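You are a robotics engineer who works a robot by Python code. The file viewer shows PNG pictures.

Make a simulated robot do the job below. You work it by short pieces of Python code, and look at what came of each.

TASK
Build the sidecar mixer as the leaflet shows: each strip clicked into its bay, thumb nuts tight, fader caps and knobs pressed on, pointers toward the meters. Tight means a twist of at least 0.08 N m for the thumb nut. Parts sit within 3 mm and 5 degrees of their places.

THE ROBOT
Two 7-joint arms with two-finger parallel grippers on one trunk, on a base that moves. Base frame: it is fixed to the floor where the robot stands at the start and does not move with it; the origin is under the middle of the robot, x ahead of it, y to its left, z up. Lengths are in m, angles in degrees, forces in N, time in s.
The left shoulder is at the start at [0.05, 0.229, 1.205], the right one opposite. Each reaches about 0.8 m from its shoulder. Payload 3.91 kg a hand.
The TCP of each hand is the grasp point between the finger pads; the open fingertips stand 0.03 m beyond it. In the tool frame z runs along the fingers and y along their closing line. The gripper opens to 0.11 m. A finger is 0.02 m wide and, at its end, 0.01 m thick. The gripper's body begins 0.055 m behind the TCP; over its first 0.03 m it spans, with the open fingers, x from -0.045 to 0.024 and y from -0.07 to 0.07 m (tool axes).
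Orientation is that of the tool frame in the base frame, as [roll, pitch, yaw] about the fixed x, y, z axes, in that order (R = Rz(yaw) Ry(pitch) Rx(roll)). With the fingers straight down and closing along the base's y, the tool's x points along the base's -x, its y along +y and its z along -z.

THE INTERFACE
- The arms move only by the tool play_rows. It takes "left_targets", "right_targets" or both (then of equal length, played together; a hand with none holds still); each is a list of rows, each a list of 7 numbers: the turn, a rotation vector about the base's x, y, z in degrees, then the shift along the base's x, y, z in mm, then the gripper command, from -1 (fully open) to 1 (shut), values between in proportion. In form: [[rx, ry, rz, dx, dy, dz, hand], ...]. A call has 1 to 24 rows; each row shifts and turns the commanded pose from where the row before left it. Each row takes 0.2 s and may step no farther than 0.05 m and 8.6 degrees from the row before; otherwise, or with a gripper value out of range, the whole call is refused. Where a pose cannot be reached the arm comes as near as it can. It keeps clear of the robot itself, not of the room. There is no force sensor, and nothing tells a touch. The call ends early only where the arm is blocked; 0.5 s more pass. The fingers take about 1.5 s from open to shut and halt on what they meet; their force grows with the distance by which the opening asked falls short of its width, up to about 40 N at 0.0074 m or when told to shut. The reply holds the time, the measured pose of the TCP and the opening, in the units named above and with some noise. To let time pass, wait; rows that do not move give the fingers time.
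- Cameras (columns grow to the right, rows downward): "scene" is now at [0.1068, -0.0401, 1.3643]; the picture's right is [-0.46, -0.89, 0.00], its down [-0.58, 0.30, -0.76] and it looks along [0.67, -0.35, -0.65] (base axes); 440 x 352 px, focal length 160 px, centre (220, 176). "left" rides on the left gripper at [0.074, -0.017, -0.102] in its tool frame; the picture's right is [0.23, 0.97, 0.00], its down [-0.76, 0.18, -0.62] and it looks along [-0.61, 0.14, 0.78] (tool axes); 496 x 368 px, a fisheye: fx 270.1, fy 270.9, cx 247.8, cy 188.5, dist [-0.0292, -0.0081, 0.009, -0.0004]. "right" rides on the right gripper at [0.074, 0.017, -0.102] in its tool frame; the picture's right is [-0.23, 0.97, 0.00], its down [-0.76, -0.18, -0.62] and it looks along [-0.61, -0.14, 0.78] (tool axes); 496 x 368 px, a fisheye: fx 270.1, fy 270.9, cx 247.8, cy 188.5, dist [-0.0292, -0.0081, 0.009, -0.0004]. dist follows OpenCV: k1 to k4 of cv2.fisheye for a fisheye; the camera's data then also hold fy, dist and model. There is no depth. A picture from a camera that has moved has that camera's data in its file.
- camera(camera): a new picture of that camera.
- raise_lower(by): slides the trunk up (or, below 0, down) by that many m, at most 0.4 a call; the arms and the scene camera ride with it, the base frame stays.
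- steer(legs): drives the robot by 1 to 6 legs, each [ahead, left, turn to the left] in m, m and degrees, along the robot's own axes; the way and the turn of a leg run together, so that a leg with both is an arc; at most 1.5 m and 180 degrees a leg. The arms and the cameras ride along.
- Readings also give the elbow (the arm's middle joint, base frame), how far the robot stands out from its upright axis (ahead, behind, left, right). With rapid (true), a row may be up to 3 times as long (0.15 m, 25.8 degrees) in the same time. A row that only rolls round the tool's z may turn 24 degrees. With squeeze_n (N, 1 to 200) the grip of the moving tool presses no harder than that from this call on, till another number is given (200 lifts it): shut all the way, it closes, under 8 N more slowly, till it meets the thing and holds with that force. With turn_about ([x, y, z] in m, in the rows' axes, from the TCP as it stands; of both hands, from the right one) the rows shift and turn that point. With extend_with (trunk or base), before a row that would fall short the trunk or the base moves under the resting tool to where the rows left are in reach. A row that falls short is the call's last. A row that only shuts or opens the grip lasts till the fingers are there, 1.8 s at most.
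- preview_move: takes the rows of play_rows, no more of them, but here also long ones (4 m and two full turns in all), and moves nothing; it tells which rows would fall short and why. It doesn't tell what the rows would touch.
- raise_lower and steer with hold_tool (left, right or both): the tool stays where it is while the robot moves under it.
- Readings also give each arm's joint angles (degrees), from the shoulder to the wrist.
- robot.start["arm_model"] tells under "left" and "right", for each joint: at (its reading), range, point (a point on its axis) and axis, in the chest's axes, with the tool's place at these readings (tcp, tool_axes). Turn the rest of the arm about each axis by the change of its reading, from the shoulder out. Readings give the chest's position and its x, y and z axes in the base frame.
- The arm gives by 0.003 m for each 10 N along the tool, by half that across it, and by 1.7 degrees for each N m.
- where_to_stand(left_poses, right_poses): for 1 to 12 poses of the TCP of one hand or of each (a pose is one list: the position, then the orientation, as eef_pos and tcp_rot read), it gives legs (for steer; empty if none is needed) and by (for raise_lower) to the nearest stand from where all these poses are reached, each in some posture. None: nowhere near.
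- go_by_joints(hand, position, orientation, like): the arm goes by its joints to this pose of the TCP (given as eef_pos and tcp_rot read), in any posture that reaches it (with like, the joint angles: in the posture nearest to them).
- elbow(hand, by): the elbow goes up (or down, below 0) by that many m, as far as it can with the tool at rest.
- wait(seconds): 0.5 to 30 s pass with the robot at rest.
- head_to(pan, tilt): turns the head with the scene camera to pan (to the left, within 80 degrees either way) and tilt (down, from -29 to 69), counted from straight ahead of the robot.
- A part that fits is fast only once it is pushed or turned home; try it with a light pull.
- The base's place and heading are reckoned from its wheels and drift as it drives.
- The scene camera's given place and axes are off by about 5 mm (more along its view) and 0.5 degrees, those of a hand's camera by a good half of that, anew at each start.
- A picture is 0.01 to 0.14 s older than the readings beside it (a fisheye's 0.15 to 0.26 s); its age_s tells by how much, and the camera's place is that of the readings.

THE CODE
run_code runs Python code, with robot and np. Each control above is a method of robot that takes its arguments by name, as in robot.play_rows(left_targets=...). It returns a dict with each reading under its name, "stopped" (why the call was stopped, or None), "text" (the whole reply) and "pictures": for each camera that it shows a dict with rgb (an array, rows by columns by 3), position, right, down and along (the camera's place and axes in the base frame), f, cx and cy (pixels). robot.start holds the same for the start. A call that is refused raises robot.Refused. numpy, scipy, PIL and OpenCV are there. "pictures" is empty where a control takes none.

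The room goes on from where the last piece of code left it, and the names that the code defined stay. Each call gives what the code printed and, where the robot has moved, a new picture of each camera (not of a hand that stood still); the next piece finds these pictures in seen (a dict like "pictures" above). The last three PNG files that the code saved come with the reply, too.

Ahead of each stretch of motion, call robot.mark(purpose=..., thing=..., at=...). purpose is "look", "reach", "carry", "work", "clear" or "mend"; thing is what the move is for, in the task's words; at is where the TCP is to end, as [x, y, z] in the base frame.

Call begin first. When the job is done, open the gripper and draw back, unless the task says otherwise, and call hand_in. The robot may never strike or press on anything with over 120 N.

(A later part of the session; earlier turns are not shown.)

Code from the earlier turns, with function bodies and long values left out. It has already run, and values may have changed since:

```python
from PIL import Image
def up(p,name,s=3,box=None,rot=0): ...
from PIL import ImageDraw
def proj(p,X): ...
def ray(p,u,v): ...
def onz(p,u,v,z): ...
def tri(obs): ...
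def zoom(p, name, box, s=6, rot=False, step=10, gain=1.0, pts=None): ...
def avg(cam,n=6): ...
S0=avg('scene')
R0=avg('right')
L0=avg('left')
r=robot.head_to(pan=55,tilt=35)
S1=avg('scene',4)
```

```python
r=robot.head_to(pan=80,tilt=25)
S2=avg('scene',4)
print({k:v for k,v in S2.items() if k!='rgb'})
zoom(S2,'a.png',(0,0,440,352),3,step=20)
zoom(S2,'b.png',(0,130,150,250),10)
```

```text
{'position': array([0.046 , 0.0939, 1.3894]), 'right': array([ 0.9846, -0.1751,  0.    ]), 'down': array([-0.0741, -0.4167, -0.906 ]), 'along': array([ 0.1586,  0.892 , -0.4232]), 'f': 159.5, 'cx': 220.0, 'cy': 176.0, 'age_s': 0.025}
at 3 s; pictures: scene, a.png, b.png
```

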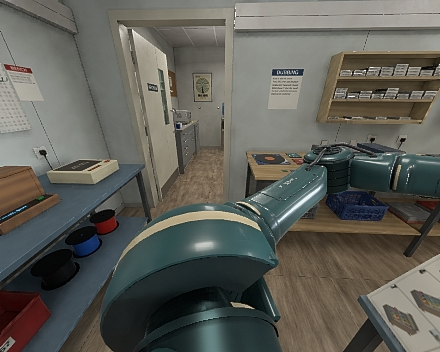

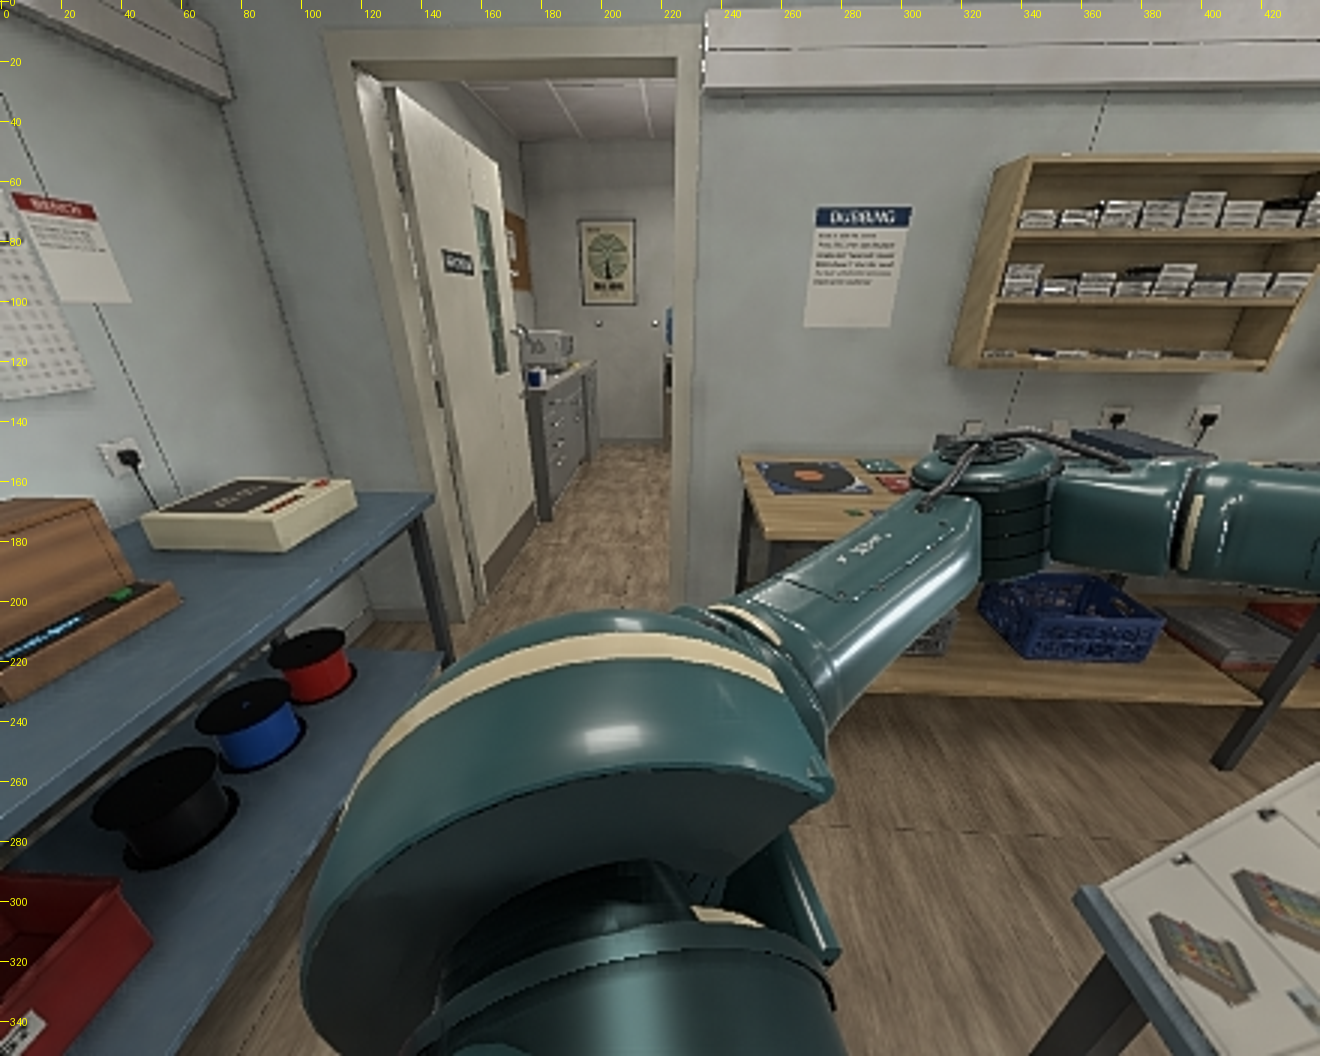

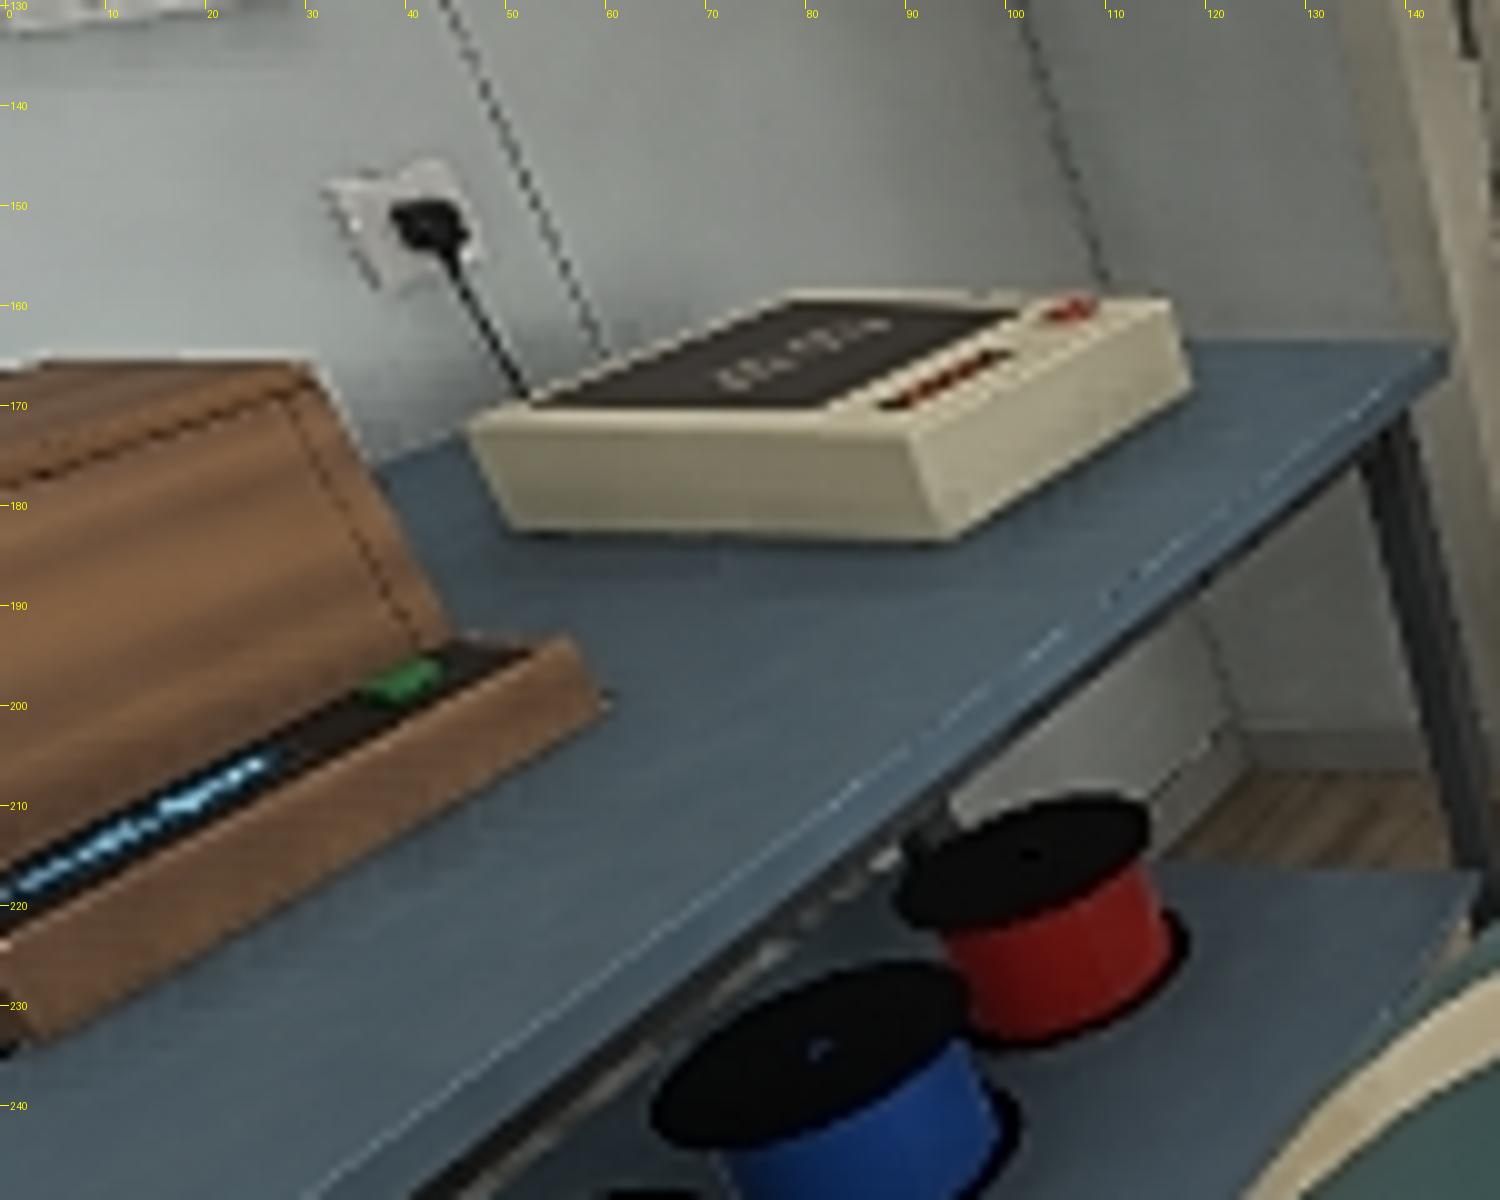

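```python
A=tri([(S0,184,222.5),(R0,363.3,95.5),(L0,129.3,54.6),(S1,387.5,335)]);print(A)
B=tri([(S0,63.5,248.5),(S1,279.5,216.5),(S2,366.5,296.3),(L0,343,146)]);print(B)
C=tri([(S0,133.5,188),(L0,175.3,176.8),(S1,373.5,239.5)]);print(C)
Dn=tri([(S0,91.7,194.7),(L0,265.6,210),(S1,330.5,208)]);print(Dn)
E=tri([(S0,171.8,181.5),(L0,86.8,142.5)]);print(E)
Q=np.array([A[0],B[0],C[0],Dn[0],E[0]]); c=Q.mean(0); n=np.linalg.svd(Q-c)[2][2]; print(n,(Q-c)@n)
def onplane(p,u,v,c,n):
    d=ray(p,u,v); return p['position']+d*((c-p['position'])@n)/(d@n)
print('top right',onplane(S0,171,148,c,n),'top left',onplane(S1,323.5,161,c,n))
for nm,uv in dict(nr=(303,200.3),fr=(257.5,146.8),nl=(62,253.5),far=(175,158)).items(): print(nm,onz(S0,*uv,0.795))
print('beige far edge',onz(R0,358,182,0.80),onz(R0,348,182,0.80),onz(S0,181,189.5,0.8),onz(R0,359.5,113,0.8))
print(np.degrees(np.arctan2(*(B[0]-A[0])[[0,1]])))
```

```text
(array([ 0.49804332, -0.08786226,  0.80070449]), [[2.2, -0.5], [1.1, -0.7], [1.8, -0.4], [-0.9, -2.6]])
(array([0.58359289, 0.31862031, 0.8066763 ]), [[3.2, 0.1], [0.1, -0.2], [0.3, -2.1], [1.9, -0.9]])
(array([0.60394953, 0.04426294, 0.96188723]), [[1.3, 0.0], [1.8, -2.5], [0.3, -1.8]])
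(array([0.64114415, 0.17565821, 0.95422564]), [[2.0, 0.5], [3.8, -0.8], [1.2, -1.1]])
(array([ 0.5774591 , -0.08213637,  0.96305388]), [[0.1, -0.3], [0.5, -0.6]])
[ 0.86916674 -0.19185024 -0.45578795] [ 0.00306659 -0.00328222 -0.00369665  0.00691552 -0.00300325]
top right [ 0.62941245 -0.11334321  1.06867296] top left [0.71648101 0.28467241 1.06717602]
nr [ 0.36383203 -0.60794805  0.795     ]
fr [ 0.85249664 -0.72000138  0.795     ]
nl [0.57989168 0.33744706 0.795     ]
far [ 0.98055575 -0.17280985  0.795     ]
beige far edge [ 0.69660561 -0.10272584  0.8       ] [ 0.69126306 -0.1263727   0.8       ] [ 0.68788399 -0.12381978  0.8       ] [ 0.53340943 -0.09918187  0.8       ]
11.885189284044502
at 3 s; pictures: none, as the robot has not moved
```

```python
robot.mark(purpose='reach',thing='mixer bench and strips',at=[0.50,-0.40,1.136])
r=robot.play_rows(left_targets=[[0,0,0,0,0,d,-1] for d in (20,35,35,20)])
r=robot.head_to(pan=-12,tilt=48)
r=robot.steer(legs=[[0.18,-0.05,-12.6]])
print(r['text'])
S3=avg('scene',4);L3=avg('left',4);R3=avg('right',4)
zoom(S3,'a.png',(0,0,440,352),3,step=20)
zoom(L3,'b.png',(0,0,496,280),3,rot=True,step=20,gain=1.2)
zoom(R3,'c.png',(0,0,496,280),3,rot=True,step=20)
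```

```text
time: 8.4
left_eef_pos: [0.6561, -0.0722, 1.2385]
left_tcp_rot: [-180.0, -0.1, 166.8]
left_opening: 0.11
left_joint angles: [118.5, 25.2, -90.3, 80.8, -65.9, 105.3, -121.2]
left_elbow: [0.5473, 0.1995, 1.3421]
right_eef_pos: [0.4934, -0.43, 1.1364]
right_tcp_rot: [180.0, 0.0, 166.7]
right_opening: 0.1099
right_joint angles: [-24.5, 131.9, 30.7, 114.0, -55.2, 75.1, -140.5]
right_elbow: [0.2241, -0.5448, 1.3922]
trunk travel left (down, up): [-0.424, 0.079]
robot x, y, heading: [0.1775, -0.0671, -13.1]
stands out: [0.515, 0.295, 0.404, 0.528]
chest position: [0.176, -0.0696, 1.2052]
chest axes: [[0.9737, -0.2278, -0.0003], [0.2278, 0.9737, 0.0001], [0.0003, -0.0002, 1.0]]
head pan, tilt: [-12.0, 48.0]
at 8 s; pictures: scene, right, left, a.png, b.png, c.png
```

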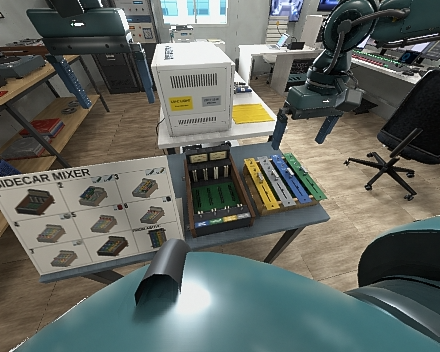

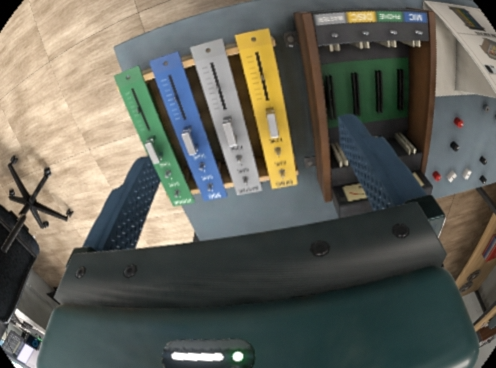

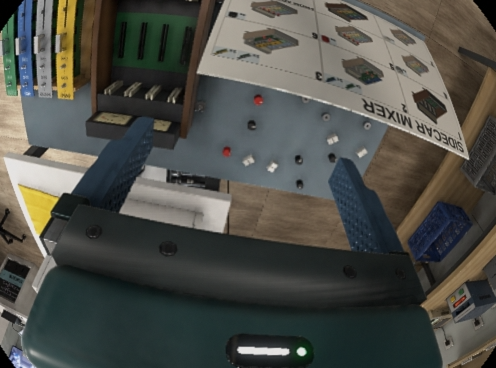

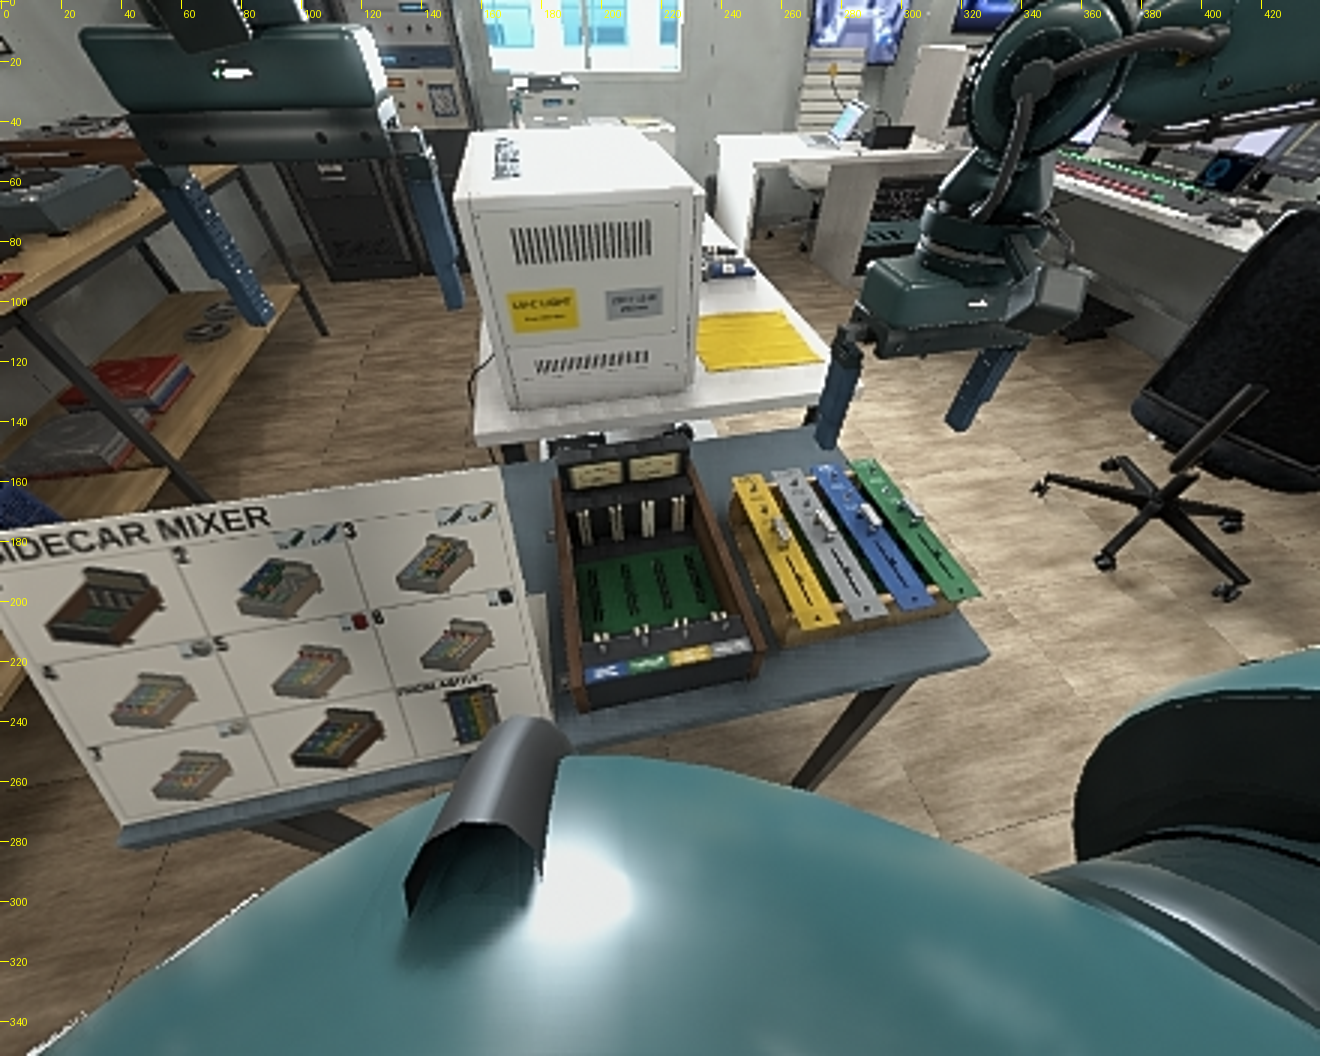

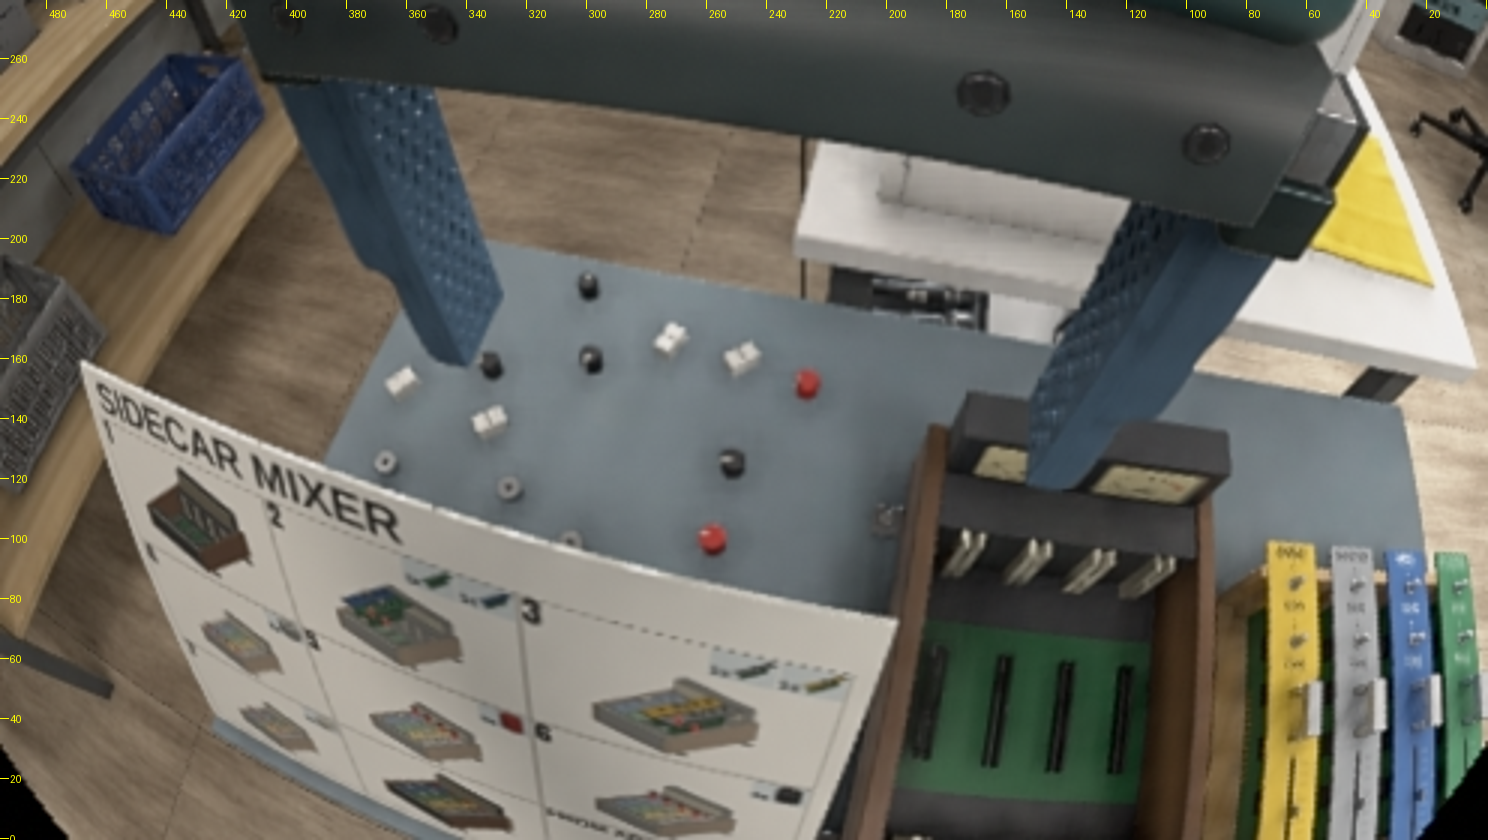

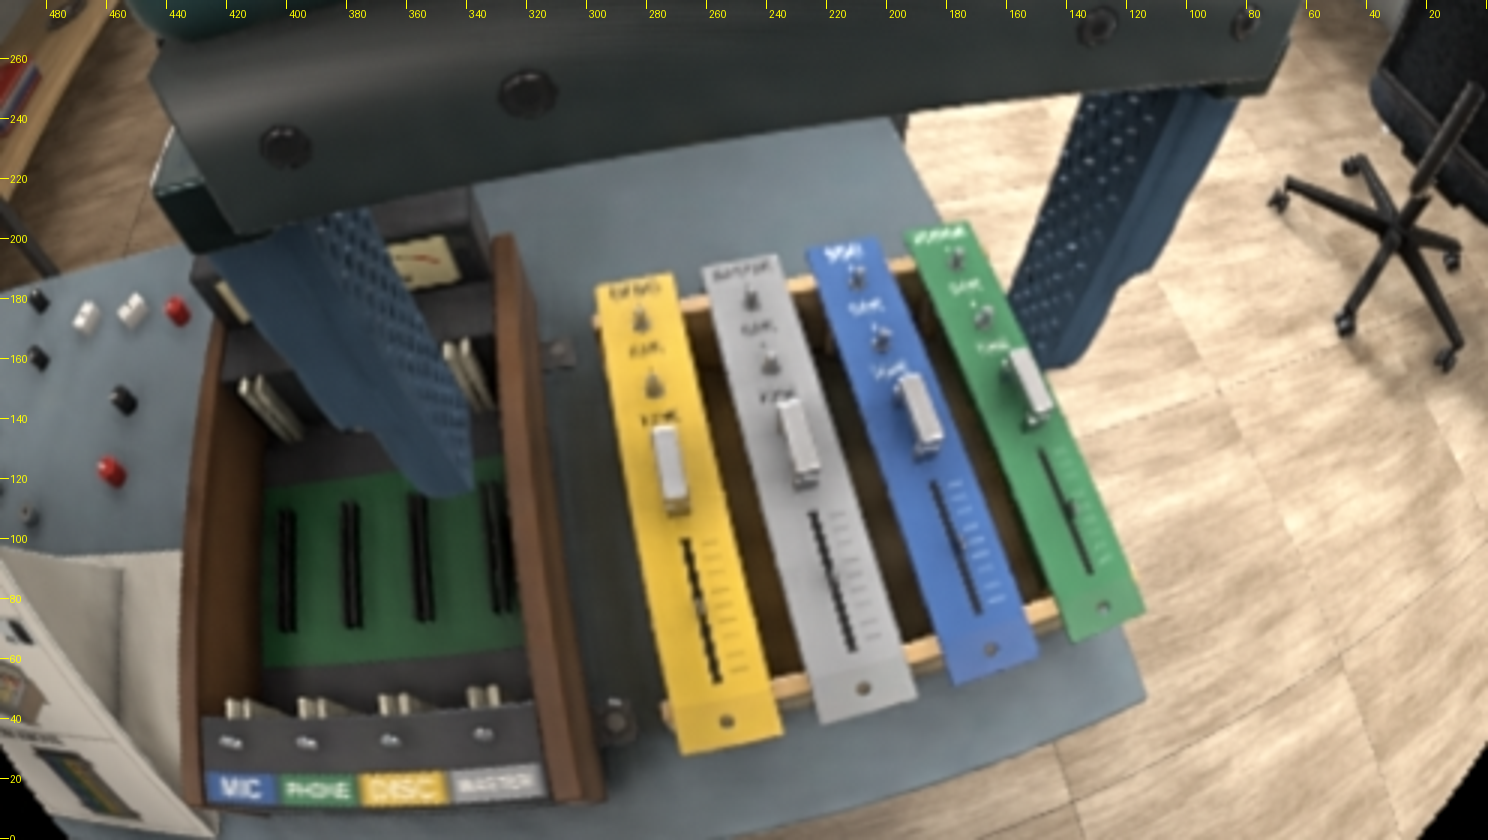

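```python
def T(X,h=-12.6):
    c,s=np.cos(np.radians(h)),np.sin(np.radians(h)); X=np.asarray(X); return np.array([c*X[0]+s*X[1],-s*X[0]+c*X[1],X[2]]).round(4)
def c3(x,y): return (495.5-x/3,279.5-y/3)
parts=dict(k1=(588,286),k2=(491,365),k3=(591,359),k4=(733,462),r1=(808,383),r2=(713,539),c1=(402,380),c2=(490,421),c3=(671,338),c4=(742,357),n1=(386,462),n2=(510,487),n3=(570,541))
for k,xy in parts.items(): print(k,T(onz(L3,*c3(*xy),0.805)))
print('r1',tri([(L3,*c3(808,383)),(R3,*c3(178,311))]),'r2',tri([(L3,*c3(713,539)),(R3,*c3(112,471))]))
print('leaflet top',T(tri([(L3,*c3(897,621)),(S3,166.5,155.5)])[0]))
print('base',T([0.1775,-0.0671,0]))
zoom(R3,'a.png',(100,15,320,225),6,rot=True)
zoom(L3,'b.png',(190,70,400,200),7,rot=True,gain=1.2)
zoom(R3,'c.png',(280,0,460,200),7,rot=True,gain=1.4)
```

```text
k1 [0.9594 0.2751 0.805 ]
k2 [0.865  0.3279 0.805 ]
k3 [0.8904 0.2487 0.805 ]
k4 [0.8288 0.1189 0.805 ]
r1 [0.9068 0.0773 0.805 ]
r2 [0.7671 0.119  0.805 ]
c1 [0.8316 0.3987 0.805 ]
c2 [0.8168 0.309  0.805 ]
c3 [0.9243 0.1917 0.805 ]
c4 [0.9192 0.1323 0.805 ]
n1 [0.759  0.3796 0.805 ]
n2 [0.7687 0.2734 0.805 ]
n3 [0.7406 0.2164 0.805 ]
r1 (array([ 0.90431682, -0.12312994,  0.80254316]), [[-0.2, 0.4], [0.1, -0.4]]) r2 (array([ 0.77621711, -0.05152824,  0.80286539]), [[-0.2, 0.4], [0.1, -0.4]])
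leaflet top [0.6598 0.0216 1.0618]
base [ 0.1879 -0.0268  0.    ]
at 8 s; pictures: a.png, b.png, c.png
```

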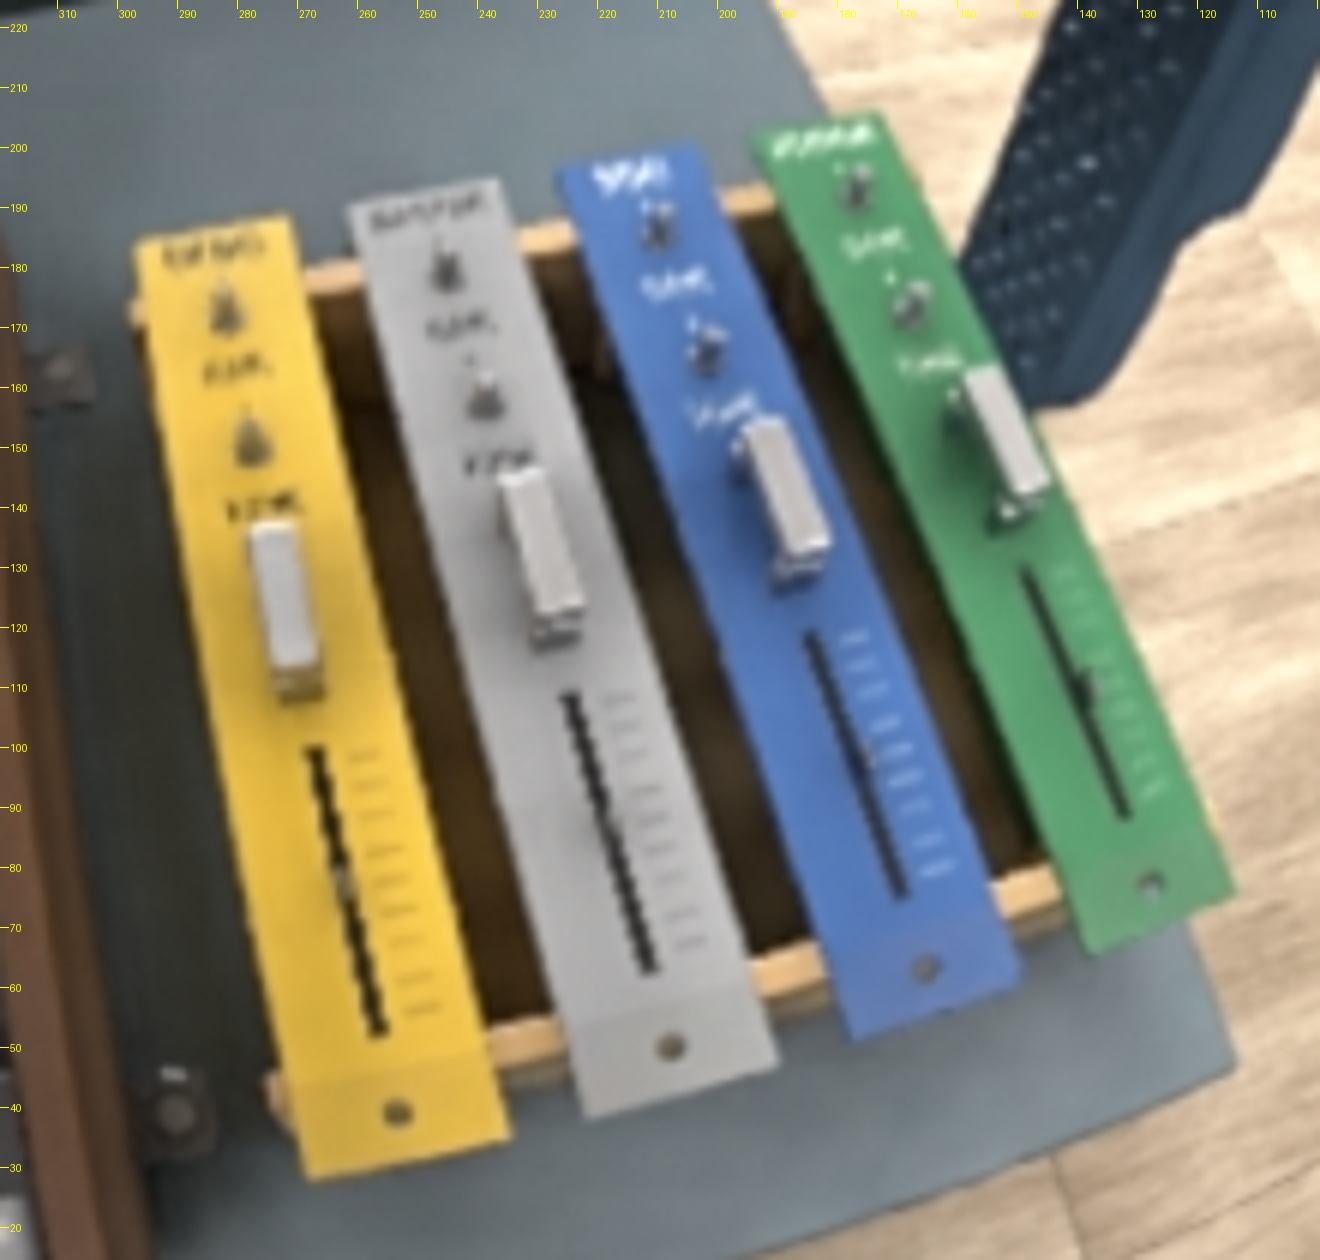

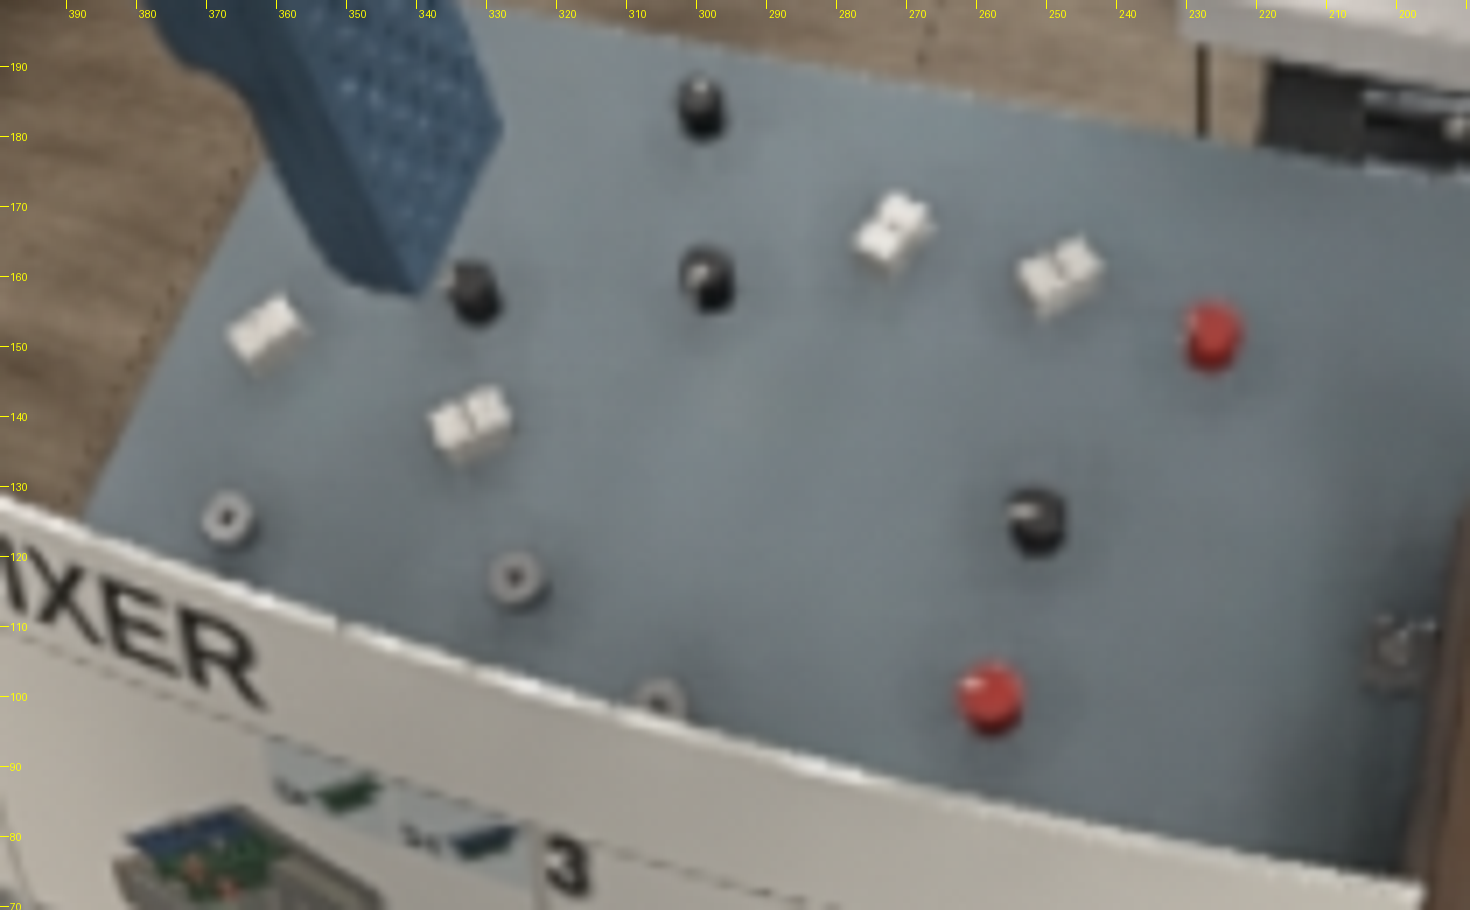

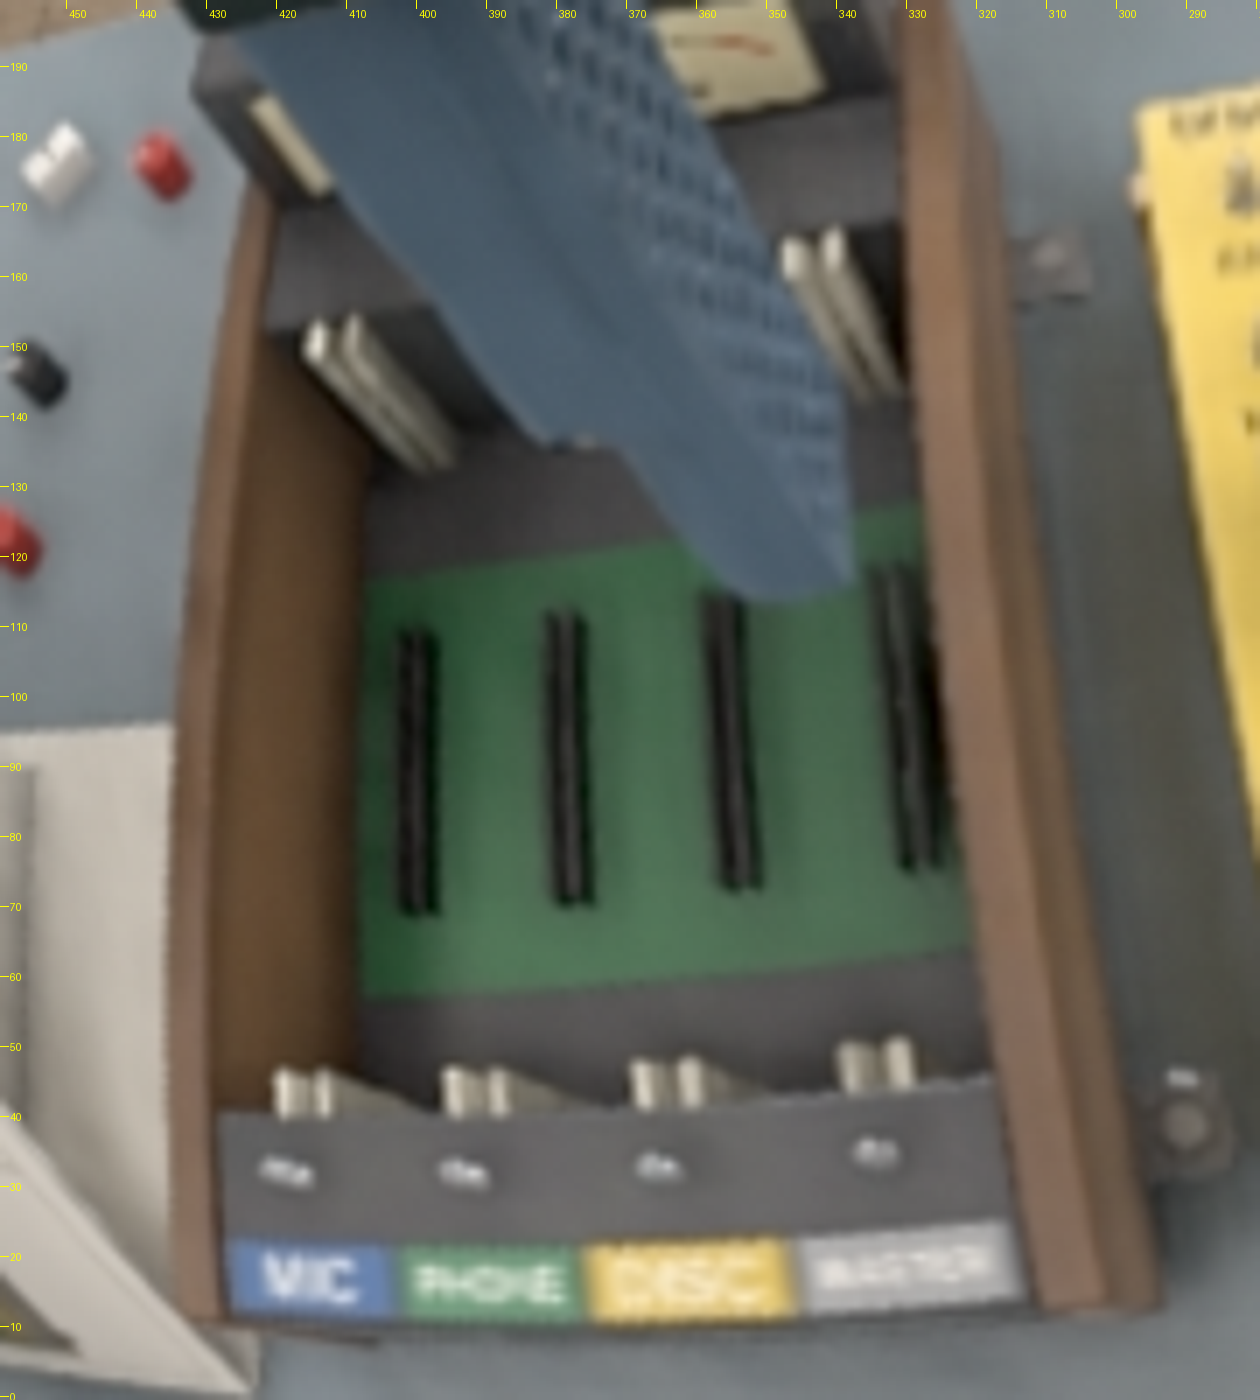

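```python
zoom(R0,'a.png',(60,110,220,250),9,rot=True)
zoom(S3,'b.png',(175,135,335,245),9,gain=1.2)
zoom(L3,'c.png',(0,0,210,150),7,rot=True,gain=1.4)
```

```text
at 8 s; pictures: a.png, b.png, c.png
```

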